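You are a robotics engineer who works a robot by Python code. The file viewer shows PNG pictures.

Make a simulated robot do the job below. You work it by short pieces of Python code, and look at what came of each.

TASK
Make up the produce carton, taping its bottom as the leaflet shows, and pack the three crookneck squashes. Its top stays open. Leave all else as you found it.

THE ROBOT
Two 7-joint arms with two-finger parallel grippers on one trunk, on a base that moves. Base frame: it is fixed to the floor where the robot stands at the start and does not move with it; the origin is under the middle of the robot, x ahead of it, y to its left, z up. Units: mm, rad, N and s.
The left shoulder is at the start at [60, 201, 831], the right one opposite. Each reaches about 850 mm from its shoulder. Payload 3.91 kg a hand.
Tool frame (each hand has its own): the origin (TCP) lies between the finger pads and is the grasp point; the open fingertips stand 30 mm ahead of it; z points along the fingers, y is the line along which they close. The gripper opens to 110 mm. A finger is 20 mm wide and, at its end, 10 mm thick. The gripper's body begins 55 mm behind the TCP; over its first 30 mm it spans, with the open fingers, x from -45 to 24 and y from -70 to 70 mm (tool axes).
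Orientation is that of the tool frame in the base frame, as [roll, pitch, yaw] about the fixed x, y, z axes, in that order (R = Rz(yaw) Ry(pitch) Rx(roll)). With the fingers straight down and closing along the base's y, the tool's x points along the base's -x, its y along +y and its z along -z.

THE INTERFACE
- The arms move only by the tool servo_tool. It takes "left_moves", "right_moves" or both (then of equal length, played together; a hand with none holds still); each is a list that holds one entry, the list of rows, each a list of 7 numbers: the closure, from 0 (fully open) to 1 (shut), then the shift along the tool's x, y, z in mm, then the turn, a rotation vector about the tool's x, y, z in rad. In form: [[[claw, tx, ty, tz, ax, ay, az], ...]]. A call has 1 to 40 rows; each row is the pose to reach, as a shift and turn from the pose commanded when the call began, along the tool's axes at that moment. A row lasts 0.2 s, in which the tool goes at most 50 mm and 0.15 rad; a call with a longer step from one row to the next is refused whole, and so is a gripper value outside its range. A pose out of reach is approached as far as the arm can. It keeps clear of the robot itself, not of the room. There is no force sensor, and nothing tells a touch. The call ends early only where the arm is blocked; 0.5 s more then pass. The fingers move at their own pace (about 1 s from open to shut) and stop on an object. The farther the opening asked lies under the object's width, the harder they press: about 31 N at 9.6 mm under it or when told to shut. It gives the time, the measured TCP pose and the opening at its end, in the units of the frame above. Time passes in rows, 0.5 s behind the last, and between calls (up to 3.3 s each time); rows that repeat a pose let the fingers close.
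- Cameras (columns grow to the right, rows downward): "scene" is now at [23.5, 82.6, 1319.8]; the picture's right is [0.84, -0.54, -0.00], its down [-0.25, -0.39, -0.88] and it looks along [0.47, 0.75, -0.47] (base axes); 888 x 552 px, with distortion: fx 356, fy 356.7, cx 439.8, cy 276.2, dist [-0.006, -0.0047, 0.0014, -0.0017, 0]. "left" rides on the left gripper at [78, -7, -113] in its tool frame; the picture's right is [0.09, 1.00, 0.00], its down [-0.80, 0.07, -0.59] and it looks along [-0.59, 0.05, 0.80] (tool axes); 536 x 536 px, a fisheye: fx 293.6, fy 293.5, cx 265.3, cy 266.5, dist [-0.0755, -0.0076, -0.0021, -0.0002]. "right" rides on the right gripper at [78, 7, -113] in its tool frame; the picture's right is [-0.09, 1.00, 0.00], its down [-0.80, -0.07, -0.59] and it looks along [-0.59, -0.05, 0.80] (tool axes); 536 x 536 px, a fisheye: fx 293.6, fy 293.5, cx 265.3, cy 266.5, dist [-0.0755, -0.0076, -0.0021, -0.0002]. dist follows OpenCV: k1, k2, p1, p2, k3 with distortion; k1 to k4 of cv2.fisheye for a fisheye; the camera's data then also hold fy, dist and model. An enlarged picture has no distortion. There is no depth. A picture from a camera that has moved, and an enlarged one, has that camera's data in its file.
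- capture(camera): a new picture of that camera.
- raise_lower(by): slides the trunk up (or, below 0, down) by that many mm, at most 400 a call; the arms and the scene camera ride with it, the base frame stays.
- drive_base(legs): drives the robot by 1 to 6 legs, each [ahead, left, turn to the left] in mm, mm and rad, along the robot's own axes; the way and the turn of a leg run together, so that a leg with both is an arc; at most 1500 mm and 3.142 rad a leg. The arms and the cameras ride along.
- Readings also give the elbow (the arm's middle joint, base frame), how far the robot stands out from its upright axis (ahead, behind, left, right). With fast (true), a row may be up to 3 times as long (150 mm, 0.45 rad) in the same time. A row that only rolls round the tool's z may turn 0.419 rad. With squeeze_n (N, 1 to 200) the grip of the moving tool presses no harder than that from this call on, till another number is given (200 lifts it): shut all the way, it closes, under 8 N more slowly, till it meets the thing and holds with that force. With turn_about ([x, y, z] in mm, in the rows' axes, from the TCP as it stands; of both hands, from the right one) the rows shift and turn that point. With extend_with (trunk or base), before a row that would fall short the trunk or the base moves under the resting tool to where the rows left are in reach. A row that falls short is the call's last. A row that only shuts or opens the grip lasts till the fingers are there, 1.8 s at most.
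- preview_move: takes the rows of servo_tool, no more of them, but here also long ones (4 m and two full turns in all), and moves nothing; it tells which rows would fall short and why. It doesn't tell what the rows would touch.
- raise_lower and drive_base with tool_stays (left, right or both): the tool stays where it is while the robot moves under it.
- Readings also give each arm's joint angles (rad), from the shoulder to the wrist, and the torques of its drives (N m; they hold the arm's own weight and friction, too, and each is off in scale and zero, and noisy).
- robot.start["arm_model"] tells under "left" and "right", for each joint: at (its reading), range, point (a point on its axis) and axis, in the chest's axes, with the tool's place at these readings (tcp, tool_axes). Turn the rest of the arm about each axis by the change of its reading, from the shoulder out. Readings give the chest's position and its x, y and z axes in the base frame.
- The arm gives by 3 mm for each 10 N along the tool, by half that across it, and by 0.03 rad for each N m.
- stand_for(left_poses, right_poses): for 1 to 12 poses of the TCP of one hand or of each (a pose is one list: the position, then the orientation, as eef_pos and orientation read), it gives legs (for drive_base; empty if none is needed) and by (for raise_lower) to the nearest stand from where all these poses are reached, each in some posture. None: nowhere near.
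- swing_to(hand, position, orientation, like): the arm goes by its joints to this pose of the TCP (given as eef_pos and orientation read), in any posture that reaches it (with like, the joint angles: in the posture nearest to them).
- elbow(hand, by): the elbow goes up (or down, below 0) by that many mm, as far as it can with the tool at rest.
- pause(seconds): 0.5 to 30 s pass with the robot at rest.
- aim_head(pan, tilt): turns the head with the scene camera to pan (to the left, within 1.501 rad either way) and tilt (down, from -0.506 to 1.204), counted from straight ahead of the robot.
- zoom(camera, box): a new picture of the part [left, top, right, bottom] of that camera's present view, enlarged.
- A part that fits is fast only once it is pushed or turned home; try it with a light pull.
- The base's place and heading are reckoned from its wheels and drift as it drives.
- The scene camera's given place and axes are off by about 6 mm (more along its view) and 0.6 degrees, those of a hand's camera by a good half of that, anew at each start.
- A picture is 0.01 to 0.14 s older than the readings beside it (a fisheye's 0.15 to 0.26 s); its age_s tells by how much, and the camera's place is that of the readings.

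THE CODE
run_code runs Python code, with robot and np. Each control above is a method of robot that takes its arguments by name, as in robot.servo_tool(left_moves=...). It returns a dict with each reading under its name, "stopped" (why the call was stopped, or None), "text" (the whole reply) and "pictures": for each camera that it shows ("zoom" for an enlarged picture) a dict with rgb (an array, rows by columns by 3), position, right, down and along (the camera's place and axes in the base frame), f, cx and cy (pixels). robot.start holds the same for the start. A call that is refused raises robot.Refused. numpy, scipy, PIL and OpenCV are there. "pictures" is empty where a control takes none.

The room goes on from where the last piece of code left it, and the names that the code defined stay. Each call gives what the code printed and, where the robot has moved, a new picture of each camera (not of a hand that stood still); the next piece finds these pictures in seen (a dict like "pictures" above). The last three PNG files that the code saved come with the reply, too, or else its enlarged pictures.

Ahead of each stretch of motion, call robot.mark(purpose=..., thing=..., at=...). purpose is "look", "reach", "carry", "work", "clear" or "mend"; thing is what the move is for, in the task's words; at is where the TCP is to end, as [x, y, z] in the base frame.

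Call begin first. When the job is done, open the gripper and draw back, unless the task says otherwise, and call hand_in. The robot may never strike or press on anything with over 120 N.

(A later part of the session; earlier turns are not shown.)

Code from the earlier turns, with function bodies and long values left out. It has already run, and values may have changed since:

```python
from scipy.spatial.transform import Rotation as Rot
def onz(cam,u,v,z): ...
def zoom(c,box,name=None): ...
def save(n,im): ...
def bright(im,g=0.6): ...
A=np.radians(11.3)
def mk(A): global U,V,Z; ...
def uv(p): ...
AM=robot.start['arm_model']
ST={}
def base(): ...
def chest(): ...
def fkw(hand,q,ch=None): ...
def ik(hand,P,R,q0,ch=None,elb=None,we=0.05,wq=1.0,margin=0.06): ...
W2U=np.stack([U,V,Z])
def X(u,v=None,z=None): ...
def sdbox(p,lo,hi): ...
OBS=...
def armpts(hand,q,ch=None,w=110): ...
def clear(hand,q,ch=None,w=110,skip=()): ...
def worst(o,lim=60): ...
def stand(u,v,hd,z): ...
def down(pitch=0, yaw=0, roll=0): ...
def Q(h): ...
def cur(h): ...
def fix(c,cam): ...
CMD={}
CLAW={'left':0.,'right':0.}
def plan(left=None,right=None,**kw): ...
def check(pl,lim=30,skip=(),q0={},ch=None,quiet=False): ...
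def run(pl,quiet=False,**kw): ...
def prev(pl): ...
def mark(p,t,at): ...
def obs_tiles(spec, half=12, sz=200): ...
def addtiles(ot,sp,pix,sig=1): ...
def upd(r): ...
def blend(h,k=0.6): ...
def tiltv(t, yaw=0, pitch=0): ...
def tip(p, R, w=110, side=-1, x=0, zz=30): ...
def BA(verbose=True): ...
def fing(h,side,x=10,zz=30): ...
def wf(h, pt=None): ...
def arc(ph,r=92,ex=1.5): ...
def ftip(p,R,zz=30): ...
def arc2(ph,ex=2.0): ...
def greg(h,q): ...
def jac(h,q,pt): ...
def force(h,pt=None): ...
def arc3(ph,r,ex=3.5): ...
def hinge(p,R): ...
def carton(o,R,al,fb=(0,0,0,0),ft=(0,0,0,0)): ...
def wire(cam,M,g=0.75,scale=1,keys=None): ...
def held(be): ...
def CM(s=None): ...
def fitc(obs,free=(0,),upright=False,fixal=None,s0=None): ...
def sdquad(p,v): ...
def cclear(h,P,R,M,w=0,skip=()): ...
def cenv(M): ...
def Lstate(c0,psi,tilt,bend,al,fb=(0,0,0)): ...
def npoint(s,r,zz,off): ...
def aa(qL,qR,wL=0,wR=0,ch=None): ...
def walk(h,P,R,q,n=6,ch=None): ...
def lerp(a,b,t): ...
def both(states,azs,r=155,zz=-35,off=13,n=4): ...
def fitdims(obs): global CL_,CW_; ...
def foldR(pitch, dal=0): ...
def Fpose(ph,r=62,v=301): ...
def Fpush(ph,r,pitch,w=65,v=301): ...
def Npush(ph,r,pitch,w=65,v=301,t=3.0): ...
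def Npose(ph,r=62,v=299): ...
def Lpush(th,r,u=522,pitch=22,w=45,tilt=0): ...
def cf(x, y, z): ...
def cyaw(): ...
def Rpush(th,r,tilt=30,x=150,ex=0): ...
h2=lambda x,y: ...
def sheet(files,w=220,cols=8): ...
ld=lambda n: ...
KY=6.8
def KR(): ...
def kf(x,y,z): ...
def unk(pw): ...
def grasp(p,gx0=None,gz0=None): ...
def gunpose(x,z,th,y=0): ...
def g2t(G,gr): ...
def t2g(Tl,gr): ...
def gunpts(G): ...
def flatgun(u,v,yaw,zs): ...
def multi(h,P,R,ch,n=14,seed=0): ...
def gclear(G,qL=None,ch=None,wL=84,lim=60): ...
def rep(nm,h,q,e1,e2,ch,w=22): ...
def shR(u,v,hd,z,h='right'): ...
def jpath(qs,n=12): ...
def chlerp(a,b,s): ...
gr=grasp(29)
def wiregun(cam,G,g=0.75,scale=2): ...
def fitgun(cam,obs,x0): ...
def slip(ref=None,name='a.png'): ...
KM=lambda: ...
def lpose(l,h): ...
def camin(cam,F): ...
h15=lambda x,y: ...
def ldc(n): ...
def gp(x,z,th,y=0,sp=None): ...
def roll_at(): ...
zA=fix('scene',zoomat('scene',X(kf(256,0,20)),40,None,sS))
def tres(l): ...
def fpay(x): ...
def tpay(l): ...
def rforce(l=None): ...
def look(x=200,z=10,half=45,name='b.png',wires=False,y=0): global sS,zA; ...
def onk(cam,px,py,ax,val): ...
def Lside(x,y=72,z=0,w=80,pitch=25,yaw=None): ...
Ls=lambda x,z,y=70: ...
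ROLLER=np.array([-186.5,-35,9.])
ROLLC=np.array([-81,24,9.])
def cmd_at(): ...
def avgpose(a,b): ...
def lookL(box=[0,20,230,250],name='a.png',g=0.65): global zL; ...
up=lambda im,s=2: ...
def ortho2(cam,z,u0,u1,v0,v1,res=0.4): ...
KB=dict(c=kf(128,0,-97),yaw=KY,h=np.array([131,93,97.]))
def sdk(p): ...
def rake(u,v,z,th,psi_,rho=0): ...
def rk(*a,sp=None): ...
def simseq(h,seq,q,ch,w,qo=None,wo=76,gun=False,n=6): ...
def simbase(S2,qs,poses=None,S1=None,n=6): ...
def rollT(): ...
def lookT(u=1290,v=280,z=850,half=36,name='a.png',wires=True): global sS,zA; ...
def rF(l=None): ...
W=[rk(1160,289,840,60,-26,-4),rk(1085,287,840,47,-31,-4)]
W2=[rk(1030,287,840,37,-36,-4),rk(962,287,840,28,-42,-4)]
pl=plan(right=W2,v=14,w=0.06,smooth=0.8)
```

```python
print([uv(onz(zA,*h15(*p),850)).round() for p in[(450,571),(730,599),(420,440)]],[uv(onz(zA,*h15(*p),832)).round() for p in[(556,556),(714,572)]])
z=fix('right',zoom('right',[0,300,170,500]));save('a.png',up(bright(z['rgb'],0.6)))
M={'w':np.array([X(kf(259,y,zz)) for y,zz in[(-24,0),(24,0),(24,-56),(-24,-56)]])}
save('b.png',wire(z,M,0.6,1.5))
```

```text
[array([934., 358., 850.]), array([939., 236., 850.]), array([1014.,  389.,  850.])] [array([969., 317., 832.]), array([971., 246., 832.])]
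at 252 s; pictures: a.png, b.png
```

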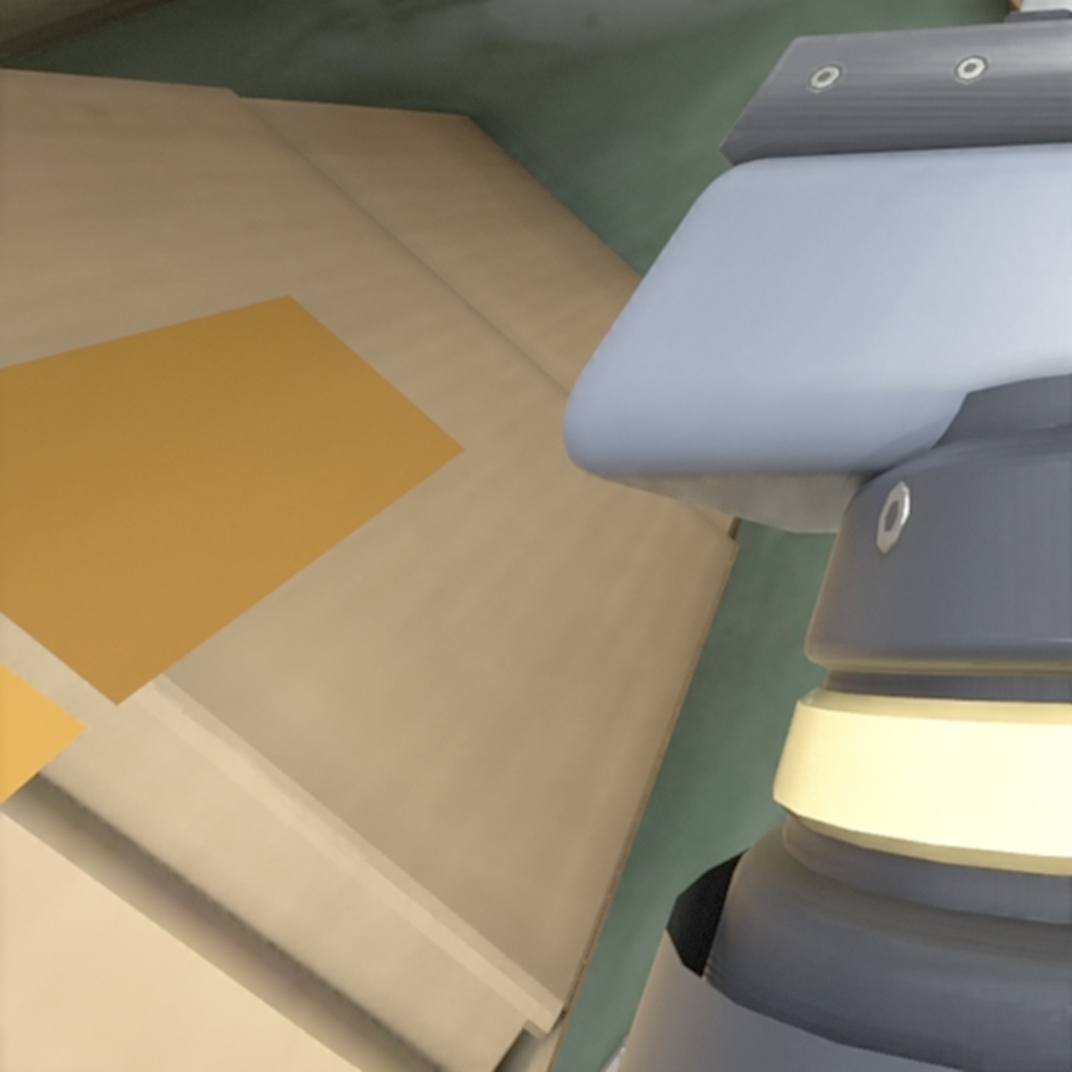

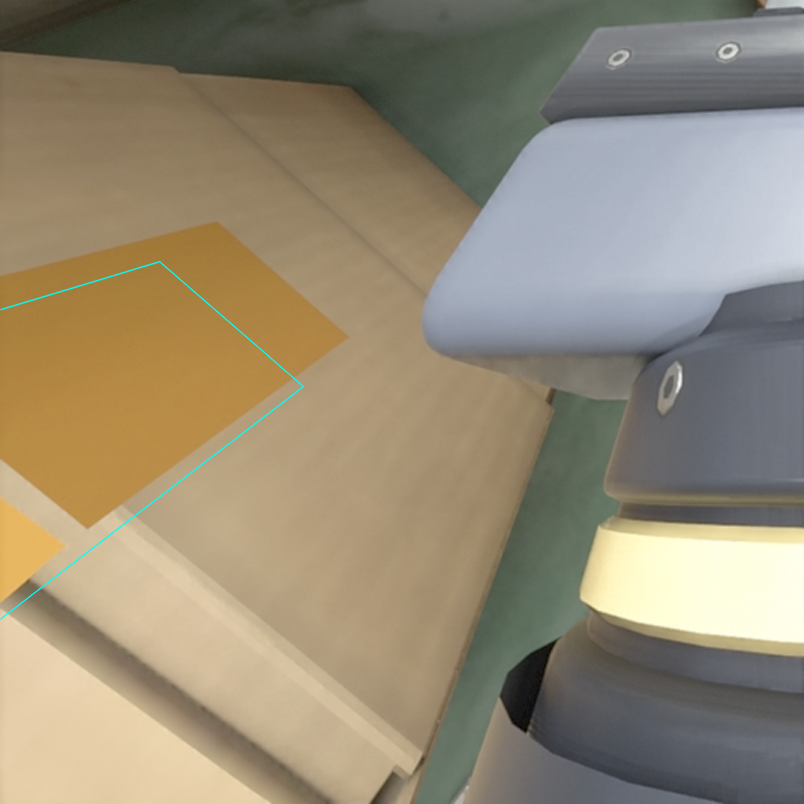

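```python
TRAY=dict(lo=[937,143,822],hi=[1175,395,875]);OBS['tray']=lambda p:sdbox(p,TRAY['lo'],TRAY['hi'])
GH=flatgun(549,298,98.5,822)
def Rz_(a): return Rot.from_euler('z',np.radians(a)).as_matrix()
def Ry_(a): return Rot.from_euler('y',np.radians(a)).as_matrix()
def clamp(h,c,yaw,phi,gap=0,tau=6,depth=68,zc=46,beta=0,dx=0):
    s=1 if h=='right' else -1;t=np.radians(tau);Rk=Rz_(yaw)@Ry_(phi)
    zt=np.array([np.cos(t),s*np.sin(t),0]);xt=np.array([-np.sin(t),s*np.cos(t),0]);Rt=Ry_(beta)@np.stack([xt,np.cross(zt,xt),zt],1)
    pc=np.array([-128+depth+dx,-s*(92+gap),zc]);return X(np.array(c)+Rk@(pc-Rt@np.array([10,0,28]))),W2U.T@Rk@Rt
def Lpush(u,v,yaw=4,z=935,pitch=48): R=down(pitch,yaw);return X(u,v,z)-R@np.array([-10,0,30]),R
ql=Q('left');qr=Q('right');sk=OBS.pop('carton')
print('--- present stand')
q=simseq('right',[('lift',rk(965,288,900,28,-42,-4)[:2]),('up',rk(930,280,1060,55,-25,25)[:2]),('flat',g2t(flatgun(760,260,15,1090),gr))],qr,None,22,ql,gun=True)
l=simseq('left',[('back',Lpush(440,400,4,1060,40)),('pre',Lpush(455,322)),('push',Lpush(640,318)),('up',Lpush(540,420,4,1230,50))],ql,None,100,q,22)
q=simseq('right',[('yaw',g2t(flatgun(620,285,60,1070),gr)),('above',g2t(flatgun(549,298,98.5,930),gr)),('home',g2t(GH,gr)),('rise',g2t(flatgun(549,310,90,1010),gr))],q,None,22,l,100,gun=True)
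S4_=stand(120,205,8,1140)
qs=simbase(S4_,dict(left=l,right=q))
for h in('left','right'):
    print('---',h)
    seq=[('pre',clamp(h,(768,322,919),3,0,20,dx=-80)),('clamp',clamp(h,(768,322,919),3,0))]+[('phi%d'%p,clamp(h,c,y,p)) for p,c,y in[(25,(750,333,985),2),(50,(725,338,1000),1),(75,(700,340,975),0),(90,(690,340,950),0)]]
    simseq(h,seq,qs[h],S4_,60,n=8)
OBS['carton']=sk
```

```text
--- present stand
lift err 0.0 0.0 q [ 1.44  0.39  0.45  1.64  2.08  0.21 -0.03] elb [ 553.  133. 1388.] {}
      wrist [ 772.  234. 1190.] aa (166, 'wr', 'ua') gun {'tray': (12, 'roller'), 'axis': 777}
up err 0.0 0.0 q [ 1.65  0.14  0.28  2.21  2.21  1.33 -0.55] elb [ 481.  137. 1438.] {'leaf': (19, 'wr')}
      wrist [ 621.  142. 1159.] aa (133, 'body', 'cam') gun {'axis': 572}
flat err 0.0 0.0 q [ 1.93 -0.2   0.81  1.95  0.12  0.52 -0.23] elb [ 392.  198. 1472.] {}
      wrist [ 655.  232. 1308.] aa (120, 'body', 'body') gun {'axis': 530}
back err 0.0 0.0 q [-1.09  0.66 -0.03  2.02 -0.7   0.1   0.55] elb [  62.  389. 1455.] {}
      wrist [ 282.  389. 1234.] aa (63, 'body', 'sh')
pre err 0.0 0.0 q [-1.66  1.18 -0.44  2.09 -0.19 -0.56  0.54] elb [ 178.  217. 1367.] {}
      wrist [ 274.  309. 1085.] aa (8, 'fa', 'sh')
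push err 0.0 0.0 q [-1.42  1.4  -0.27  1.34 -0.33 -0.07  0.55] elb [ 242.  278. 1308.] {}
      wrist [ 459.  305. 1085.] aa (-1, 'fa', 'ua')
up err 0.0 0.0 q [-1.    0.64  0.15  1.52 -0.38  0.44  0.17] elb [  52.  408. 1454.] {}
      wrist [ 354.  407. 1373.] aa (104, 'wr', 'ua')
yaw err 0.0 0.0 q [ 1.38 -0.38  0.18  2.26  0.57  0.73 -1.42] elb [ 318.  173. 1477.] {}
      wrist [ 566.  191. 1288.] aa (60, 'fing', 'body') gun {'axis': 434}
above err 0.0 0.0 q [ 1.27  0.1   0.06  2.41  0.82  0.53 -2.48] elb [ 473.  154. 1444.] {'leaf': (32, 'cam')}
      wrist [ 565.  191. 1148.] aa (121, 'body', 'ua') gun {'wall': (36, 'roller'), 'sill': (4, 'roller'), 'axis': 375}
home err 0.0 0.0 q [ 1.79  0.65  0.6   2.35  1.09  0.06 -2.98] elb [ 582.   57. 1322.] {'table': (9, 'fing'), 'leaf': (-8, 'fa'), 'supp': (18, 'cam')}
      wrist [ 565.  191. 1040.] aa (151, 'cam', 'sh') gun {'wall': (36, 'roller'), 'sill': (47, 'roller'), 'table': (-3, 'roll'), 'supp': (37, 'handle'), 'axis': 375}
rise err 0.0 0.0 q [ 1.64 -0.27  0.45  2.41  0.74  0.78 -2.1 ] elb [ 360.  190. 1476.] {'leaf': (29, 'cam')}
      wrist [ 549.  201. 1228.] aa (93, 'fing', 'j7') gun {'wall': (28, 'roller'), 'sill': (34, 'roller'), 'axis': 390}
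base left 0.0 [-0.97 -0.18 -0.4   2.15 -1.09  0.74  1.01] [  93.  567. 1436.] {'wall': (-88, 'el')}
base right 0.0 [ 0.03  0.72  0.61  1.81 -0.48  0.63 -0.64] [ 439.  -50. 1377.] {'leaf': (29, 'cam')}
--- left
pre err 20.1 0.225 q [ 1.52  2.04  1.37  2.17 -2.84  0.47  2.05] elb [134. 643. 894.] {'wall': (-164, 'el'), 'sill': (-42, 'wr')}
      wrist [397. 508. 993.]
clamp err 19.6 0.243 q [ 1.22  2.04  1.5   1.93 -2.84  0.5   2.09] elb [224. 638. 900.] {'wall': (-160, 'el'), 'sill': (-49, 'fa')}
      wrist [482. 493. 999.]
phi25 err 0.0 0.0 q [ 0.88  1.79  1.75  1.99 -2.63  1.24  2.31] elb [330. 653. 985.] {'wall': (-174, 'el'), 'sill': (1, 'fa')}
      wrist [ 502.  451. 1150.]
phi50 err 0.0 0.0 q [ 0.65  1.56  1.89  1.66 -2.14  1.58  2.2 ] elb [ 389.  641. 1073.] {'wall': (-175, 'el'), 'sill': (34, 'el')}
      wrist [ 571.  462. 1252.]
phi75 err 0.0 0.0 q [ 0.44  1.5   1.86  1.2  -1.94  1.81  2.05] elb [ 432.  597. 1113.] {'wall': (-130, 'el')}
      wrist [ 669.  466. 1268.]
phi90 err 0.0 0.0 q [ 0.28  1.51  1.79  0.82 -1.9   1.91  1.9 ] elb [ 458.  552. 1128.] {'wall': (-85, 'el')}
      wrist [ 736.  466. 1241.]
--- right
pre err 0.0 0.0 q [ 1.01  2.04  0.95  2.18 -0.77 -1.37 -0.18] elb [ 392. -150.  909.] {'leaf': (29, 'body'), 'supp': (8, 'body')}
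      wrist [405. 156. 965.]
clamp err 0.0 0.0 q [ 0.86  2.02  1.14  1.94 -0.65 -1.23 -0.14] elb [ 428. -123.  924.] {'leaf': (-12, 'fa'), 'supp': (20, 'wr')}
      wrist [484. 181. 965.]
phi25 err 0.0 0.0 q [ 0.54  1.83  1.62  1.98  0.19 -1.63 -0.48] elb [ 501.  -76. 1001.] {'leaf': (-24, 'fa'), 'supp': (32, 'fa')}
      wrist [ 511.  198. 1150.]
phi50 err 0.0 0.0 q [ 0.34  1.72  1.91  1.69  0.65 -1.88 -0.59] elb [ 531.  -28. 1055.] {'leaf': (27, 'fa')}
      wrist [ 576.  209. 1252.]
phi75 err 0.0 0.0 q [ 0.22  1.69  1.99  1.29  0.91 -1.99 -0.66] elb [ 539.    3. 1078.] {'leaf': (27, 'fa'), 'supp': (38, 'el')}
      wrist [ 669.  214. 1268.]
phi90 err 0.0 0.0 q [ 0.16  1.66  1.96  0.97  1.06 -1.99 -0.75] elb [ 541.   19. 1093.] {'leaf': (21, 'fa'), 'supp': (31, 'el')}
      wrist [ 736.  214. 1241.]
at 252 s; pictures: none, as the robot has not moved
```

```python
def trunkclear(h,q,ch,w=60):
    p,r=armpts(h,q,ch,w);pc=(p-ch[0])@ch[1];d=np.hypot(pc[:,0]-15,pc[:,1])-125-r
    d=np.where(pc[:,2]>560,999,d);d[0]=999;d[3]=999
    return int(d.min())
def swivel(h,P,R,ch,q0,angs=range(-60,121,20),w=60,skip=('table',)):
    sh=fkw(h,q0,ch)[2][1];wr=P-205*R[:,2];d=np.linalg.norm(wr-sh)
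    if d>648: return []
    e=(wr-sh)/d;a=(338**2-312**2+d*d)/(2*d);rr=np.sqrt(338**2-a*a);upv=Z-e*(e@Z);upv/=np.linalg.norm(upv);out=np.cross(e,upv)*(1 if h=='right' else -1);res=[];q=q0
    for an in angs:
        el=sh+a*e+rr*(np.cos(np.radians(an))*upv+np.sin(np.radians(an))*out)
        q,e1,e2=ik(h,P,R,q0,ch,elb=el,we=0.5,wq=0.3);q,e1,e2=ik(h,P,R,q,ch)
        if e1>1 or e2>0.01: continue
        c=clear(h,q,ch,w,skip);k=min(c,key=lambda k:c[k][0]);res.append((an,min(c[k][0],trunkclear(h,q,ch,w)),k+':'+c[k][1],q))
    return res
def showsw(nm,res): print(nm,' '.join('%d:%d'%(r_[0],r_[1]) for r_ in res),'| best',(lambda b:(b[0],b[2],b[3].round(2)))(max(res,key=lambda r_:r_[1])) if res else None)
sk=OBS.pop('carton')
qn={'left':np.array([-0.2,0.5,0,1.7,-0.4,0.5,0.3]),'right':np.array([0,0.6,0.5,1.6,-0.4,0.6,-0.3])}
KEYS=lambda h:[('start',clamp(h,(768,332,919),0,0,tau=3,beta=15)),('mid',clamp(h,(725,334,995),0,40,tau=3,beta=15)),('end',clamp(h,(690,334,975),0,70,tau=3,beta=15))]
for st in[(120,190,0,1140),(120,150,5,1140),(120,110,12,1140)]:
    ch=stand(*st);print('=====',st)
    for h in('left','right'):
        q=qn[h].copy();q[6]+=-1.5 if h=='left' else 1.5
        for nm,(P,R) in KEYS(h): showsw(h+' '+nm,swivel(h,P,R,ch,q,range(-40,81,20)))
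    q=qn['right'].copy();q[6]=-2;showsw('home',swivel('right',*g2t(GH,gr),ch,q,range(-60,61,20),22))
OBS['carton']=sk
```

```text
===== (120, 190, 0, 1140)
left start -40:16 -20:16 0:16 20:-66 40:-146 60:-191 80:-218 | best (-40, 'sill:wr', array([-0.54,  1.33, -1.04,  2.08, -0.12, -1.32,  2.25]))
left mid -40:11 -20:29 0:29 20:-18 40:-94 60:-152 80:-184 | best (-20, 'wall:wr', array([-0.76,  0.74, -1.18,  1.75,  1.04,  0.55,  0.61]))
left end -40:29 -20:29 0:29 20:29 40:29 60:29 80:29 | best (-40, 'wall:wr', array([-0.56,  1.06, -1.29,  1.21, -2.36, -1.29, -2.11]))
right start -40:-61 -20:-22 0:12 20:16 40:-13 60:-44 80:-46 | best (20, 'leaf:fa', array([-0.5 ,  1.2 ,  0.03,  1.82,  0.58, -1.22,  1.13]))
right mid -40:-51 -20:-17 0:20 20:50 40:60 60:60 80:60 | best (40, 'leaf:body', array([-0.24,  0.86,  0.53,  1.51, -1.35,  0.93,  2.9 ]))
right end -40:0 -20:15 0:34 20:53 40:71 60:72 80:72 | best (60, 'leaf:body', array([-0.16,  1.16,  0.81,  0.94, -1.03,  1.46,  2.41]))
home -60:-49 -40:-27 -20:0 0:3 20:-11 40:-26 60:-33 | best (0, 'leaf:fa', array([-0.63,  1.21, -0.33,  1.63,  1.03,  0.56, -2.15]))
===== (120, 150, 5, 1140)
left start -40:16 -20:16 0:16 20:-52 40:-115 60:-167 80:-190 | best (-40, 'sill:wr', array([-0.51,  1.33, -1.05,  1.99, -0.21, -1.31,  2.27]))
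left mid -40:17 -20:29 0:29 20:6 40:-66 60:-122 80:-154 | best (-20, 'wall:wr', array([-0.7 ,  0.77, -1.12,  1.65,  1.03,  0.6 ,  0.57]))
left end -40:29 -20:29 0:29 20:12 40:-38 60:-77 80:-99 | best (-40, 'wall:wr', array([-0.51,  1.09, -1.25,  1.09,  0.78,  1.33,  1.02]))
right start -40:-61 -20:-22 0:11 20:13 40:-14 60:-44 80:-46 | best (20, 'leaf:fa', array([-0.51,  1.21,  0.03,  1.79,  0.67, -1.25,  1.11]))
right mid -40:-49 -20:-15 0:20 20:50 40:60 60:60 80:60 | best (40, 'leaf:body', array([-0.34,  0.83,  0.36,  1.49, -1.25,  0.88,  2.94]))
right end -40:1 -20:17 0:36 20:55 40:72 60:72 80:72 | best (40, 'leaf:body', array([-0.28,  1.06,  0.43,  0.94, -0.71,  1.33,  2.38]))
home -60:-48 -40:-27 -20:0 0:1 20:-12 40:-27 60:-34 | best (0, 'leaf:fa', array([-0.63,  1.22, -0.33,  1.62,  1.07,  0.53, -2.1 ]))
===== (120, 110, 12, 1140)
left start -40:16 -20:16 0:16 20:-20 40:-88 60:-136 80:-156 | best (-40, 'sill:wr', array([-0.52,  1.35, -1.05,  1.86, -0.3 , -1.27,  2.3 ]))
left mid -40:21 -20:29 0:29 20:29 40:-35 60:-87 80:-117 | best (-20, 'wall:wr', array([-0.64,  0.83, -1.03,  1.51,  0.99,  0.66,  0.58]))
left end -40:29 -20:29 0:29 20:29 40:-1 60:-33 80:-51 | best (-40, 'wall:wr', array([-0.46,  1.16, -1.18,  0.88,  0.77,  1.4 ,  1.04]))
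right start -40:-55 -20:-19 0:14 20:11 40:-14 60:-43 80:-44 | best (0, 'leaf:fa', array([-0.76,  1.24, -0.3 ,  1.77,  0.89, -1.07,  1.31]))
right mid -40:-43 -20:-10 0:23 20:53 40:54 60:54 80:60 | best (80, 'leaf:body', array([ 0.17,  1.38,  1.47,  1.49, -2.07,  1.69,  2.94]))
right end -40:6 -20:22 0:41 20:61 40:72 60:72 80:72 | best (40, 'leaf:body', array([-0.22,  1.03,  0.43,  0.98, -0.72,  1.32,  2.46]))
home -60:-44 -40:-22 -20:4 0:0 20:-13 40:-27 60:-34 | best (-20, 'leaf:fa', array([-0.82,  1.32, -0.66,  1.63,  1.46,  0.74, -2.2 ]))
at 252 s; pictures: none, as the robot has not moved
```

```python
GH=flatgun(553,319,98.5,822)
ch=chest();sk=OBS.pop('carton')
for nm,G_ in[('home',GH),('above',flatgun(553,300,98.5,880)),('high',flatgun(560,290,90,960))]:
    res=swivel('right',*g2t(G_,gr),ch,np.array([1.3,0.3,0,2.3,1,0.5,-2.4]),range(-30,31,10),22);showsw(nm,res);print('   ',[(r_[0],r_[3][4:].round(2).tolist()) for r_ in res]);print(gclear(G_))
def Lpush(u,v,yaw=3,z=945,pitch=28,t=-14): R=tiltv(t,yaw,pitch);return X(u,v,z)-R@np.array([-10,0,30]),R
q=simseq('right',[('lift',rk(965,288,910,28,-42,-4)[:2]),('up',rk(950,285,1070,40,-30,40)[:2]),('flat',g2t(flatgun(800,262,5,1090),gr))],Q('right'),None,22,Q('left'),gun=True)
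l=simseq('left',[('back',Lpush(440,400,3,1045,28,-5)),('pre',Lpush(458,325)),('push',Lpush(640,330)),('up',Lpush(560,420,3,1230,40,-5))],Q('left'),None,90,q,22)
q=simseq('right',[('yaw',g2t(flatgun(660,275,50,1075),gr)),('yaw2',g2t(flatgun(570,280,88,1010),gr)),('above',g2t(flatgun(553,292,98.5,880),gr)),('home',g2t(GH,gr)),('rise',g2t(flatgun(549,310,90,1010),gr))],q,None,22,l,100,gun=True)
OBS['carton']=sk
```

```text
home -30:8 -20:8 -10:8 0:8 10:8 20:8 30:8 | best (-30, 'leaf:fa', array([ 1.74,  0.68,  0.64,  2.33,  1.11,  0.01, -2.94]))
    [(-30, [1.11, 0.01, -2.94]), (-20, [1.11, 0.01, -2.94]), (-10, [1.11, 0.01, -2.94]), (0, [1.11, 0.01, -2.94]), (10, [1.11, 0.0, -2.94]), (20, [1.11, 0.0, -2.94]), (30, [1.11, 0.0, -2.94])]
{'wall': (15, 'roller'), 'sill': (45, 'roller'), 'table': (-3, 'roll'), 'supp': (56, 'handle'), 'axis': 386}
above -30:9 -20:9 -10:9 0:9 10:9 20:9 30:9 | best (-30, 'leaf:wr', array([ 0.88,  0.34, -0.39,  2.39,  1.25,  0.54, -2.94]))
    [(-30, [1.25, 0.54, -2.94]), (-20, [1.25, 0.54, -2.94]), (-10, [1.25, 0.54, -2.94]), (0, [1.24, 0.53, -2.94]), (10, [1.05, 0.38, -2.78]), (20, [0.66, 0.25, -2.42]), (30, [-0.11, 0.2, -1.68])]
{'wall': (34, 'roller'), 'sill': (2, 'roller'), 'table': (55, 'roll'), 'axis': 379}
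high -30:9 -20:9 -10:9 0:9 10:9 20:9 30:9 | best (-30, 'leaf:cam', array([-0.24,  0.56, -1.79,  2.42,  1.24,  1.11, -2.72]))
    [(-30, [1.24, 1.11, -2.72]), (-20, [1.16, 0.96, -2.65]), (-10, [0.84, 0.63, -2.36]), (0, [0.84, 0.63, -2.36]), (10, [0.68, 0.54, -2.2]), (20, [0.37, 0.46, -1.9]), (30, [0.84, 0.63, -2.36])]
{'wall': (48, 'roller'), 'sill': (16, 'roller'), 'axis': 393}
lift err 0.0 0.0 q [1.47 0.38 0.5  1.63 2.01 0.19 0.03] elb [ 549.  130. 1391.] {}
      wrist [ 772.  234. 1200.] aa (167, 'wr', 'ua') gun {'tray': (22, 'roller'), 'axis': 777}
up err 0.0 0.0 q [ 1.84  0.28  0.39  2.06  2.15  1.48 -0.22] elb [ 509.  105. 1414.] {'leaf': (0, 'wr')}
      wrist [ 656.  102. 1139.] aa (174, 'cam', 'sh') gun {'axis': 600}
flat err 0.0 0.0 q [ 1.59 -0.02  0.64  1.81 -0.45  0.59  0.44] elb [ 436.  157. 1459.] {}
      wrist [ 692.  252. 1308.] aa (128, 'body', 'cam') gun {'axis': 569}
back err 0.0 0.0 q [-0.78  0.75  0.33  1.85 -0.57  0.45  0.33] elb [  71.  458. 1429.] {'wall': (19, 'el')}
      wrist [ 320.  411. 1247.] aa (76, 'body', 'sh')
pre err 0.0 0.0 q [-0.93  1.01  0.22  1.87 -0.56  0.13  0.47] elb [ 156.  438. 1387.] {'wall': (40, 'el')}
      wrist [ 337.  368. 1142.] aa (48, 'wr', 'sh')
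push err 0.0 0.0 q [-0.93  1.44  0.41  1.02 -0.51  0.6   0.25] elb [ 243.  437. 1274.] {'wall': (41, 'el')}
      wrist [ 518.  373. 1142.] aa (101, 'body', 'cam')
up err 0.0 0.0 q [-0.82  0.81  0.48  1.24 -0.49  0.81  0.19] elb [  91.  456. 1421.] {'wall': (22, 'el')}
      wrist [ 401.  427. 1403.] aa (114, 'body', 'fa')
yaw err 0.0 0.0 q [ 1.13 -0.31  0.    2.18  0.37  0.62 -1.08] elb [ 340.  143. 1474.] {}
      wrist [ 590.  192. 1293.] aa (70, 'fing', 'body') gun {'axis': 460}
yaw2 err 0.0 0.0 q [ 0.92 -0.22 -0.3   2.35  0.5   0.72 -1.94] elb [ 372.  131. 1469.] {'leaf': (6, 'cam')}
      wrist [ 566.  171. 1228.] aa (120, 'fing', 'body') gun {'wall': (59, 'roller'), 'sill': (47, 'roller'), 'leaf': (53, 'handle'), 'axis': 402}
above err 0.0 0.0 q [ 1.03  0.32 -0.26  2.39  1.19  0.51 -2.92] elb [ 536.  179. 1409.] {'leaf': (1, 'wr'), 'supp': (36, 'cam')}
      wrist [ 569.  185. 1098.] aa (115, 'body', 'ua') gun {'wall': (42, 'roller'), 'sill': (10, 'roller'), 'table': (55, 'roll'), 'supp': (55, 'handle'), 'axis': 376}
home err 0.0 0.0 q [ 1.74  0.68  0.64  2.33  1.15  0.   -2.98] elb [ 591.   63. 1314.] {'table': (9, 'fing'), 'leaf': (8, 'fa'), 'supp': (38, 'cam')}
      wrist [ 569.  212. 1040.] aa (173, 'fing', 'fa') gun {'wall': (15, 'roller'), 'sill': (45, 'roller'), 'table': (-3, 'roll'), 'supp': (56, 'handle'), 'axis': 386}
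rise err 0.0 0.0 q [ 1.58 -0.27  0.4   2.41  0.72  0.76 -2.08] elb [ 360.  184. 1476.] {'leaf': (29, 'cam')}
      wrist [ 549.  201. 1228.] aa (95, 'fing', 'j7') gun {'wall': (28, 'roller'), 'sill': (34, 'roller'), 'axis': 390}
at 252 s; pictures: none, as the robot has not moved
```

```python
GH=flatgun(545.5,317,98.5,822)
NOSE=np.array([-192,-35,38.])
def nosegun(du,dv,dz,tilt,yaw=98.5):
    R=down(-tilt,yaw);pn=GH[0]+GH[1]@NOSE+X(du,dv,dz);return pn-R@NOSE,R
sk=OBS.pop('carton')
for st in[(120,170,5,1140),(120,130,15,1140),(110,180,25,1140),(60,170,15,1140)]:
    ch=stand(*st);print('=====',st,uv(shR(*st)).round())
    for nm,G_ in[('home',GH),('t15',nosegun(0,-12,8,15)),('hi',nosegun(0,-25,130,25))]:
        res=swivel('right',*g2t(G_,gr),ch,np.array([-0.3,1,0,1.8,0.8,0.6,-2.0]),range(-40,61,20),22);showsw(nm,res)
        if st[2]==5: print(gclear(G_))
OBS['carton']=sk
```

```text
===== (120, 170, 5, 1140) [ 196.  -26. 1140.]
home -40:-27 -20:0 0:19 20:5 40:-12 60:-35 | best (0, 'leaf:fa', array([-0.63,  1.21, -0.33,  1.63,  1.08,  0.52, -2.12]))
{'wall': (17, 'roller'), 'sill': (45, 'roller'), 'table': (-3, 'roll'), 'supp': (54, 'handle'), 'axis': 379}
t15 -40:-48 -20:-14 0:16 20:47 40:65 60:40 | best (40, 'leaf:fa', array([-0.25,  1.12,  0.44,  1.57, -0.78,  0.71, -0.51]))
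{'wall': (17, 'roller'), 'sill': (37, 'roller'), 'table': (10, 'roller'), 'axis': 376}
hi -40:-66 -20:-36 0:8 20:37 40:62 60:80 | best (60, 'leaf:cam', array([-0.2 ,  1.07,  0.92,  1.4 , -0.97,  1.39, -0.34]))
{'wall': (23, 'roller'), 'sill': (-1, 'roller'), 'axis': 373}
===== (120, 130, 15, 1140) [ 229.  -50. 1140.]
home -40:-19 -20:8 0:19 20:5 40:-11 60:-34 | best (0, 'leaf:fa', array([-0.57,  1.17, -0.35,  1.68,  1.19,  0.47, -2.15]))
t15 -40:-36 -20:-6 0:25 20:56 40:66 60:40 | best (40, 'leaf:fa', array([-0.17,  1.08,  0.43,  1.61, -0.83,  0.69, -0.37]))
hi -40:-54 -20:-22 0:15 20:44 40:70 60:89 | best (60, 'leaf:cam', array([-0.11,  1.03,  0.92,  1.42, -0.98,  1.38, -0.24]))
===== (110, 180, 25, 1140) [ 249.   22. 1140.]
home -40:9 -20:34 0:27 20:11 40:-5 60:-32 | best (-20, 'leaf:wr', array([-0.59,  1.17, -0.75,  1.9 ,  1.61,  0.77, -2.54]))
t15 -40:-12 -20:14 0:47 20:80 40:71 60:45 | best (20, 'leaf:cam', array([-0.2 ,  0.83,  0.01,  1.86, -0.33,  0.43, -0.8 ]))
hi -40:-46 -20:-18 0:31 20:64 40:94 60:116 | best (60, 'leaf:cam', array([ 0.27,  0.84,  1.04,  1.7 , -0.97,  1.33, -0.2 ]))
===== (60, 170, 15, 1140) [ 169.  -10. 1140.]
home -40:4 -20:29 0:20 20:5 40:-13 60:-36 | best (-20, 'leaf:fa', array([-0.63,  1.28, -0.7 ,  1.57,  1.36,  0.81, -2.23]))
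t15 -40:-12 -20:12 0:41 20:69 40:65 60:39 | best (20, 'leaf:cam', array([-0.31,  1.01,  0.02,  1.52, -0.22,  0.63, -0.96]))
hi -40:-26 -20:1 0:28 20:55 40:80 60:99 | best (60, 'leaf:cam', array([-0.  ,  1.01,  0.9 ,  1.35, -0.97,  1.4 , -0.42]))
at 252 s; pictures: none, as the robot has not moved
```

```python
def setK(c,yaw,h=(131,93,97)): KB.update(c=np.array(c,float),yaw=yaw,h=np.array(h,float))
setK(kf(128,0,-97),KY)
def swang(h,q,ch=None):
    pts=fkw(h,q,ch)[2];sh,el,wr=pts[1],pts[3],pts[5];e=(wr-sh)/np.linalg.norm(wr-sh);upv=Z-e*(e@Z);upv/=np.linalg.norm(upv);out=np.cross(e,upv)*(1 if h=='right' else -1)
    return round(np.degrees(np.arctan2((el-sh)@out,(el-sh)@upv)))
def rep(nm,h,q,e1,e2,ch,w=22):
    print(nm,'err',e1,e2,'q',q.round(2),'elb',uv(fkw(h,q,ch)[2][3]).round(),'sw',swang(h,q,ch),'trunk',trunkclear(h,q,chest() if ch is None else ch,w),worst(clear(h,q,ch,w),45))
print(swang('left',Q('left')),swang('right',Q('right')))
def tl(R,P): return P,R
q=simseq('right',[('lift',rk(966,288,905,28,-42,-4)[:2]),('up',rk(965,300,1000,32,-36,25)[:2]),('up2',rk(960,300,1070,55,-15,60)[:2]),('flat',g2t(flatgun(760,255,12,1085),gr))],Q('right'),None,22,Q('left'),gun=True)
l=simseq('left',[('back',Lpush(500,385,3,1050,32,0))],Q('left'),None,90,q,22)
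S4_=stand(120,160,15,1140);qs=simbase(S4_,dict(left=l,right=q));print(swang('left',qs['left'],S4_),swang('right',qs['right'],S4_))
l=simseq('left',[('b2',Lpush(455,335,4,1030,35,0)),('pre',Lpush(462,322,5,945,35,0))],qs['left'],S4_,90,qs['right'],22)
setK((770,335,919),3)
l=simseq('left',[('push',Lpush(640,328,3,945,38,0)),('up',Lpush(610,380,3,1050,38,0)),('up2',Lpush(660,440,3,1190,30,0))],l,S4_,90,qs['right'],22)
q=simseq('right',[('yaw',g2t(flatgun(620,275,45,1060),gr)),('yaw2',g2t(nosegun(10,-30,190,20,85),gr)),('hi',g2t(nosegun(0,-35,120,25),gr)),('t15',g2t(nosegun(0,-12,8,15),gr)),('home',g2t(GH,gr))],qs['right'],S4_,22,l,90,gun=True)
```

```text
26 16
lift err 0.0 0.0 q [1.46 0.39 0.48 1.63 2.04 0.2  0.  ] elb [ 552.  131. 1389.] sw 20 trunk 119 {}
      wrist [ 773.  234. 1195.] aa (167, 'wr', 'ua') gun {'tray': (17, 'roller'), 'axis': 778}
up err 0.0 0.0 q [ 1.7   0.26  0.41  1.95  2.18  1.04 -0.14] elb [ 512.  117. 1415.] sw 11 trunk 105 {'leaf': (23, 'wr')}
      wrist [ 695.  144. 1164.] aa (174, 'cam', 'sh') gun {'axis': 668}
up2 err 0.0 0.0 q [ 1.82  0.74  0.42  1.89  1.99  1.9  -0.48] elb [ 589.   42. 1299.] sw 18 trunk 142 {'leaf': (-42, 'wr'), 'supp': (-38, 'wr'), 'carton': (33, 'body')}
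      wrist [ 677.  100. 1005.] aa (174, 'cam', 'sh') gun {'leaf': (57, 'roll'), 'axis': 575}
flat err 0.0 0.0 q [ 2.02 -0.22  0.89  1.96  0.13  0.5  -0.19] elb [ 393.  206. 1472.] sw -1 trunk 52 {}
      wrist [ 654.  232. 1303.] aa (121, 'body', 'body') gun {'axis': 529}
back err 0.0 0.0 q [-0.97  0.85  0.21  1.7  -0.65  0.43  0.45] elb [ 115.  421. 1422.] sw 18 trunk 5 {'carton': (25, 'fing')}
      wrist [ 367.  378. 1244.] aa (72, 'wr', 'ua')
base left 0.0 [-0.88  0.24 -0.58  2.31 -0.94  0.28  0.9 ] [ 160.  435. 1470.] {'carton': (25, 'fing')}
base right 16.3 [ 2.16 -1.21  1.72  1.29  0.95  0.95 -0.23] [ 344.  225. 1342.] {}
13 -51
b2 err 0.0 0.0 q [-1.29  0.33 -0.78  2.5  -1.62  0.25  1.85] elb [ 152.  387. 1477.] sw 4 trunk 28 {'carton': (25, 'fing')}
      wrist [ 312.  325. 1217.] aa (30, 'fa', 'el')
pre err 0.0 0.0 q [-0.73  0.68 -0.23  2.51 -2.45  0.56  2.76] elb [ 288.  368. 1437.] sw 9 trunk 35 {'carton': (16, 'fing')}
      wrist [ 320.  309. 1132.] aa (13, 'fa', 'el')
push err 0.0 0.0 q [-0.67  0.88 -0.39  1.95 -2.44  0.21  2.59] elb [ 342.  347. 1399.] sw 1 trunk 33 {'carton': (1, 'fing')}
      wrist [ 488.  320. 1124.] aa (-6, 'el', 'el')
up err 0.0 0.0 q [-0.98  0.62 -0.83  2.03 -2.46 -0.11  2.54] elb [ 245.  341. 1455.] sw -6 trunk 13 {'carton': (43, 'fing')}
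      wrist [ 458.  372. 1229.] aa (13, 'fa', 'el')
up2 err 0.0 0.0 q [-1.02  0.66 -1.17  1.47 -2.68 -0.87  2.74] elb [ 249.  324. 1452.] sw -17 trunk 1 {'wall': (27, 'body')}
      wrist [ 534.  433. 1389.] aa (35, 'el', 'el')
yaw err 0.0 0.0 q [ 1.9  -0.9   1.92  1.79  1.01  0.73 -0.94] elb [ 269.  160. 1423.] sw -30 trunk -60 {}
      wrist [ 543.  198. 1278.] aa (27, 'el', 'el') gun {'carton': (40, 'roll'), 'axis': 419}
yaw2 err 0.0 0.0 q [ 1.78 -0.91  2.    1.63  0.66  1.16 -1.14] elb [ 238.  163. 1424.] sw -30 trunk -91 {}
      wrist [ 509.  278. 1320.] aa (24, 'el', 'el') gun {'wall': (31, 'roller'), 'sill': (41, 'roller'), 'axis': 374}
hi err 0.0 0.0 q [ 1.94 -1.02  2.11  1.56  0.63  1.12 -1.38] elb [ 281.  191. 1399.] sw -30 trunk -46 {}
      wrist [ 544.  294. 1267.] aa (7, 'el', 'el') gun {'wall': (33, 'roller'), 'sill': (3, 'roller'), 'axis': 390}
t15 err 0.0 0.0 q [ 2.21 -1.14  2.41  1.7   0.94  0.7  -1.72] elb [ 358.  205. 1357.] sw -20 trunk -3 {'carton': (22, 'body')}
      wrist [ 552.  264. 1119.] aa (47, 'el', 'el') gun {'wall': (17, 'roller'), 'sill': (37, 'roller'), 'table': (10, 'roller'), 'axis': 398}
home err 0.0 0.0 q [ 2.23 -1.41  2.23  1.75  1.69  0.98 -2.34] elb [ 367.  255. 1280.] sw -36 trunk -9 {'table': (9, 'fing'), 'leaf': (34, 'wr'), 'supp': (36, 'cam'), 'carton': (18, 'body')}
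      wrist [ 562.  210. 1040.] aa (66, 'fa', 'el') gun {'wall': (17, 'roller'), 'sill': (45, 'roller'), 'table': (-3, 'roll'), 'supp': (54, 'handle'), 'axis': 401}
at 252 s; pictures: none, as the robot has not moved
```

```python
setK(kf(128,0,-97),KY)
q=simseq('right',[('lift',rk(967,288,900,28,-42,-4)[:2]),('up',rk(985,285,1010,34,-35,-22)[:2])],Q('right'),None,22,Q('left'),gun=True)
l=simseq('left',[('back',Lpush(480,385,3,1050,28,-5)),('b2',Lpush(455,335,4,1030,26,-10)),('pre',Lpush(460,322,5,945,26,-10))],Q('left'),None,90,q,22)
setK((770,335,919),3)
l=simseq('left',[('push',Lpush(640,328,3,945,28,-10)),('up',Lpush(610,360,3,1050,28,-6)),('up2',Lpush(615,405,3,1185,32,0))],l,None,90,q,22)
for st in [(120,160,15,1140),(120,135,18,1140)]:
  S4_=stand(*st);qs=simbase(S4_,dict(left=l,right=q));print(swang('left',qs['left'],S4_),swang('right',qs['right'],S4_))
  q_=simseq('right',[('flat',g2t(flatgun(800,262,5,1075),gr)),('yaw',g2t(nosegun(170,-90,235,5,50),gr)),('yaw2',g2t(nosegun(20,-35,200,20,85),gr)),('hi',g2t(nosegun(0,-45,120,22),gr)),('t15',g2t(nosegun(0,-15,8,13),gr)),('home',g2t(GH,gr))],qs['right'],S4_,22,qs['left'],90,gun=True)
```

```text
lift err 0.0 0.0 q [ 1.44  0.4   0.46  1.63  2.06  0.21 -0.02] elb [ 554.  132. 1387.] sw 20 trunk 120 {}
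      wrist [ 774.  234. 1190.] aa (166, 'wr', 'ua') gun {'tray': (12, 'roller'), 'axis': 779}
up err 0.0 0.0 q [ 0.59  0.4  -0.49  1.17  0.46  0.6   1.68] elb [ 535.  237. 1407.] sw 0 trunk 109 {}
      wrist [ 830.  300. 1326.] aa (115, 'wr', 'ua') gun {'axis': 825}
back err 0.0 0.0 q [-0.85  0.83  0.33  1.71 -0.56  0.52  0.35] elb [ 102.  450. 1418.] sw 23 trunk 18 {'wall': (27, 'el'), 'carton': (28, 'fing')}
      wrist [ 360.  396. 1252.] aa (76, 'body', 'ua')
b2 err 0.0 0.0 q [-0.9   0.83  0.33  1.81 -0.52  0.44  0.45] elb [ 104.  438. 1422.] sw 22 trunk 13 {'wall': (39, 'el'), 'carton': (22, 'fing')}
      wrist [ 341.  363. 1234.] aa (29, 'body', 'sh')
pre err 0.0 0.0 q [-1.04  1.01  0.15  1.84 -0.57  0.18  0.56] elb [ 162.  406. 1394.] sw 15 trunk -13 {'carton': (18, 'fing')}
      wrist [ 345.  348. 1149.] aa (29, 'wr', 'sh')
push err 0.0 0.0 q [-0.99  1.43  0.35  1.02 -0.53  0.6   0.3 ] elb [ 246.  419. 1282.] sw 29 trunk -21 {'carton': (0, 'fing')}
      wrist [ 519.  357. 1145.] aa (76, 'fa', 'ua')
up err 0.0 0.0 q [-0.97  1.18  0.36  1.12 -0.53  0.75  0.28] elb [ 199.  429. 1349.] sw 27 trunk -9 {'carton': (41, 'fing')}
      wrist [ 490.  375. 1252.] aa (56, 'wr', 'ua')
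up2 err 0.0 0.0 q [-0.98  1.06  0.38  0.9  -0.53  1.02  0.16] elb [ 171.  424. 1380.] sw 28 trunk -6 {}
      wrist [ 482.  398. 1379.] aa (43, 'wr', 'el')
base left 0.0 [-0.39  0.28 -0.01  1.7  -0.54  0.79  0.39] [ 188.  467. 1458.] {'wall': (11, 'el')}
base right 33.2 [-0.31  1.4  -0.54  0.05  0.26  0.86  2.23] [ 516.  135. 1230.] {}
22 -11
flat err 0.0 0.0 q [-0.56  0.92 -0.43  1.08 -0.28  0.84  0.59] elb [ 433.  101. 1381.] sw 0 trunk 45 {}
      wrist [ 692.  253. 1293.] aa (70, 'body', 'wr') gun {'carton': (55, 'roll'), 'axis': 576}
yaw err 0.0 0.0 q [-0.66  0.51 -0.13  1.77 -0.32  0.65  0.12] elb [ 357.    7. 1452.] sw 15 trunk 49 {}
      wrist [ 515.  230. 1301.] aa (32, 'body', 'body') gun {'carton': (42, 'plate'), 'left': (52, 'roll', 'fing'), 'axis': 382}
yaw2 err 0.0 0.0 q [-0.57  0.58  0.08  1.6  -0.27  1.07 -0.44] elb [ 379.   17. 1441.] sw 20 trunk 52 {}
      wrist [ 519.  273. 1330.] aa (8, 'body', 'j7') gun {'wall': (36, 'roller'), 'sill': (52, 'roller'), 'axis': 383}
hi err 0.0 0.0 q [-0.46  0.7   0.11  1.64 -0.34  0.94 -0.7 ] elb [ 417.   32. 1416.] sw 22 trunk 58 {}
      wrist [ 546.  267. 1257.] aa (6, 'body', 'wr') gun {'wall': (45, 'roller'), 'sill': (14, 'roller'), 'axis': 384}
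t15 err 0.0 0.0 q [-0.31  0.97  0.1   1.73 -0.37  0.47 -0.76] elb [ 482.   63. 1349.] sw 24 trunk 70 {'carton': (21, 'body')}
      wrist [ 553.  251. 1110.] aa (71, 'fing', 'wr') gun {'wall': (22, 'roller'), 'sill': (37, 'roller'), 'table': (10, 'roller'), 'axis': 396}
home err 0.0 0.0 q [-0.04  1.11  0.26  1.75 -0.39  0.23 -0.94] elb [ 532.   19. 1286.] sw 34 trunk 96 {'table': (9, 'fing'), 'leaf': (-3, 'fa'), 'supp': (36, 'cam'), 'carton': (18, 'body')}
      wrist [ 562.  210. 1040.] aa (143, 'fing', 'wr') gun {'wall': (17, 'roller'), 'sill': (45, 'roller'), 'table': (-3, 'roll'), 'supp': (54, 'handle'), 'axis': 401}
base left 0.0 [-0.34  0.31  0.03  1.65 -0.51  0.79  0.3 ] [ 184.  448. 1455.] {'wall': (25, 'el')}
base right 34.0 [-0.29  1.39 -0.56  0.05  0.26  0.86  2.26] [ 520.  125. 1230.] {}
23 -12
flat err 0.0 0.0 q [-0.55  0.93 -0.45  1.06 -0.28  0.86  0.62] elb [ 438.   93. 1379.] sw -1 trunk 46 {}
      wrist [ 692.  253. 1293.] aa (70, 'body', 'wr') gun {'carton': (55, 'roll'), 'axis': 581}
yaw err 0.0 0.0 q [-0.67  0.53 -0.15  1.75 -0.33  0.65  0.17] elb [ 365.    1. 1451.] sw 14 trunk 47 {}
      wrist [ 515.  230. 1301.] aa (32, 'body', 'body') gun {'carton': (42, 'plate'), 'left': (52, 'roll', 'fing'), 'axis': 387}
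yaw2 err 0.0 0.0 q [-0.58  0.6   0.07  1.57 -0.27  1.07 -0.4 ] elb [ 389.   11. 1439.] sw 20 trunk 51 {}
      wrist [ 519.  273. 1330.] aa (8, 'body', 'j7') gun {'wall': (36, 'roller'), 'sill': (52, 'roller'), 'axis': 387}
hi err 0.0 0.0 q [-0.46  0.71  0.09  1.62 -0.33  0.95 -0.66] elb [ 425.   26. 1414.] sw 21 trunk 58 {}
      wrist [ 546.  267. 1257.] aa (6, 'body', 'wr') gun {'wall': (45, 'roller'), 'sill': (14, 'roller'), 'axis': 396}
t15 err 0.0 0.0 q [-0.32  0.98  0.09  1.7  -0.36  0.48 -0.72] elb [ 487.   59. 1348.] sw 23 trunk 69 {'carton': (21, 'body')}
      wrist [ 553.  251. 1110.] aa (71, 'fing', 'wr') gun {'wall': (22, 'roller'), 'sill': (37, 'roller'), 'table': (10, 'roller'), 'axis': 409}
home err 0.0 0.0 q [-0.05  1.11  0.24  1.74 -0.39  0.22 -0.89] elb [ 537.   19. 1287.] sw 33 trunk 95 {'table': (9, 'fing'), 'leaf': (-2, 'fa'), 'supp': (36, 'cam'), 'carton': (18, 'body')}
      wrist [ 562.  210. 1040.] aa (143, 'fing', 'wr') gun {'wall': (17, 'roller'), 'sill': (45, 'roller'), 'table': (-3, 'roll'), 'supp': (54, 'handle'), 'axis': 414}
at 252 s; pictures: none, as the robot has not moved
```

```python
from PIL import Image
for c in ['scene','left','right']:
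    r=robot.capture(camera=c);Image.fromarray(r['pictures'][c]['rgb']).resize((int(r['pictures'][c]['rgb'].shape[1]*1.5),int(r['pictures'][c]['rgb'].shape[0]*1.5))).save(c+'.png')
print(r['text'][:1500])
print(AM['right']['range']);print(AM['left']['range'])
```

```text
taken
[[-2.25147, 2.25147], [-1.46608, 2.05949], [-2.56563, 2.56563], [0.03491, 2.6529], [-2.86234, 2.86234], [-2.00713, 2.00713], [-3.00197, 3.00197]]
[[-2.25147, 2.25147], [-1.46608, 2.05949], [-2.56563, 2.56563], [0.03491, 2.6529], [-2.86234, 2.86234], [-2.00713, 2.00713], [-3.00197, 3.00197]]
at 252 s; pictures: scene.png, left.png, right.png
```

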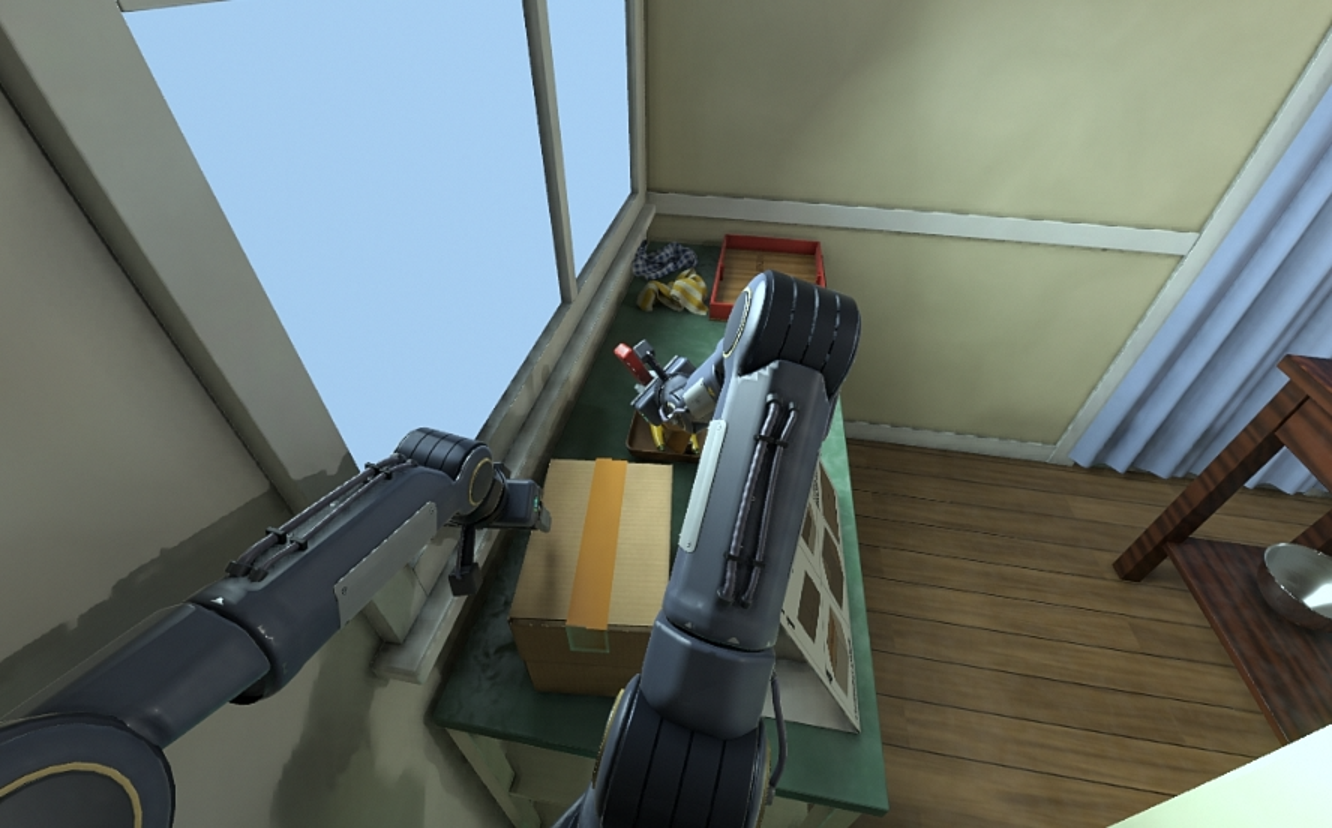

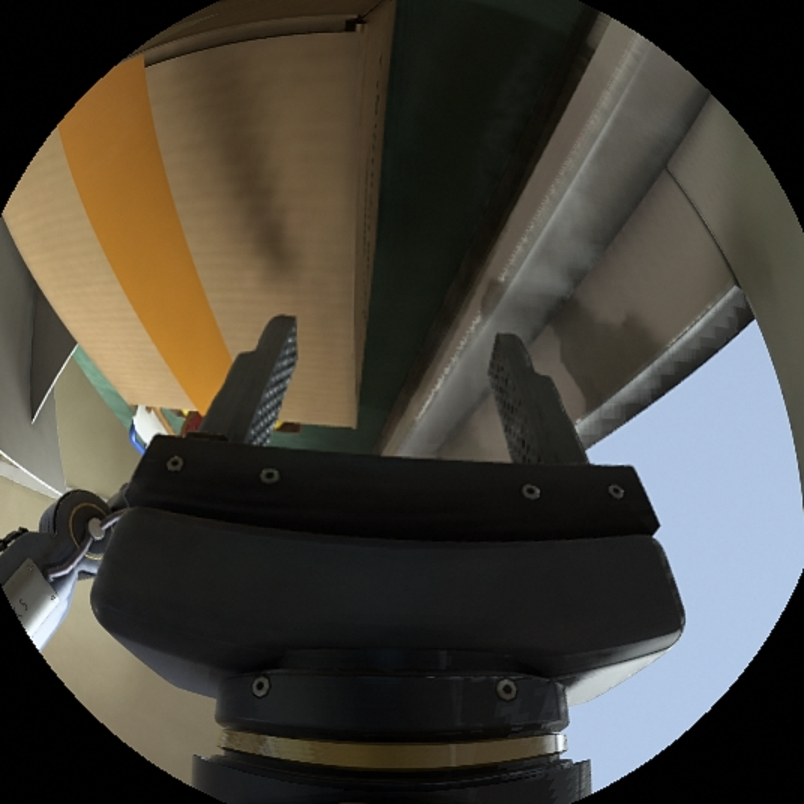

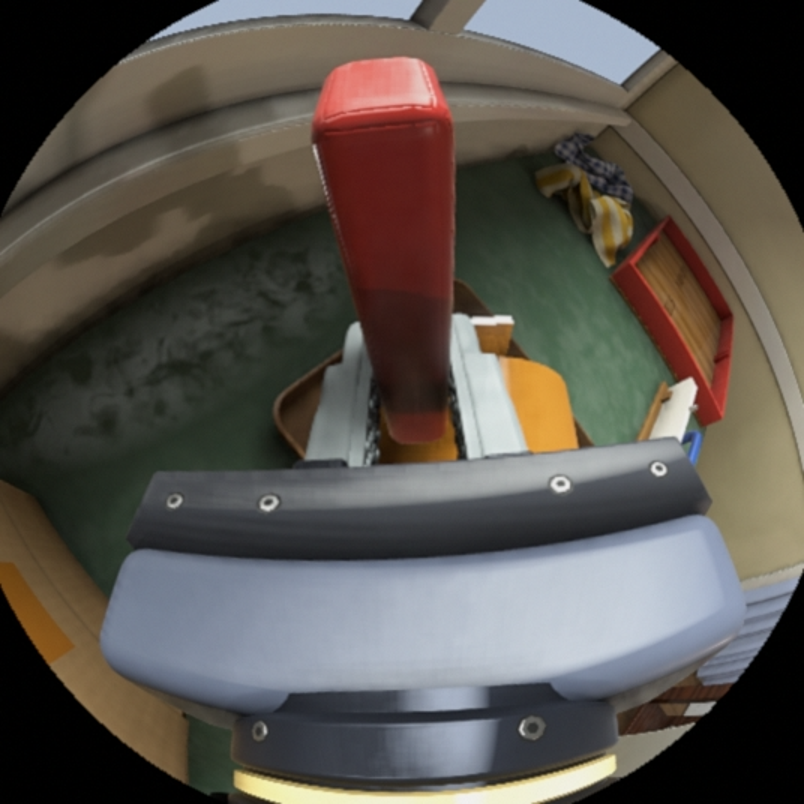

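```python
print(ROLLER,ROLLC,NOSE)
p,r,n=gunpts(GH);pu=p@W2U.T
for nm in ['roller','roll','handle','plate']:
    i=[k for k,x in enumerate(n) if x==nm];print(nm,(pu[i]-r[i,None]).min(0).round(),(pu[i]+r[i,None]).max(0).round())
for h in('left','right'): print(h,uv(cur(h)[0]).round(),Q(h).round(2),CLAW[h],uv(CMD[h][0]-cur(h)[0]).round(1))
print(uv(np.r_[base()[:2],0]),np.degrees(base()[2]-A))
```

```text
[-186.5  -35.     9. ] [-81.  24.   9.] [-192.  -35.   38.]
roller [541. 495. 824.] [564. 518. 880.]
roll [457. 341. 819.] [562. 446. 882.]
handle [528. 207. 839.] [576. 343. 871.]
plate [504. 317. 820.] [557. 473. 830.]
left [ 578.  447. 1064.] [-0.89  1.18  0.3   1.08 -0.56  0.81  0.23] 0.3090909090909091 [-0.2  0.   0. ]
right [ 919.  331. 1031.] [ 1.31  0.5   0.26  1.66  2.33  0.37 -0.3 ] 1.0 [-0.4 -0.7 -1.1]
[119.89  200.393   0.   ] 70.28919002662923
at 252 s; pictures: none, as the robot has not moved
```

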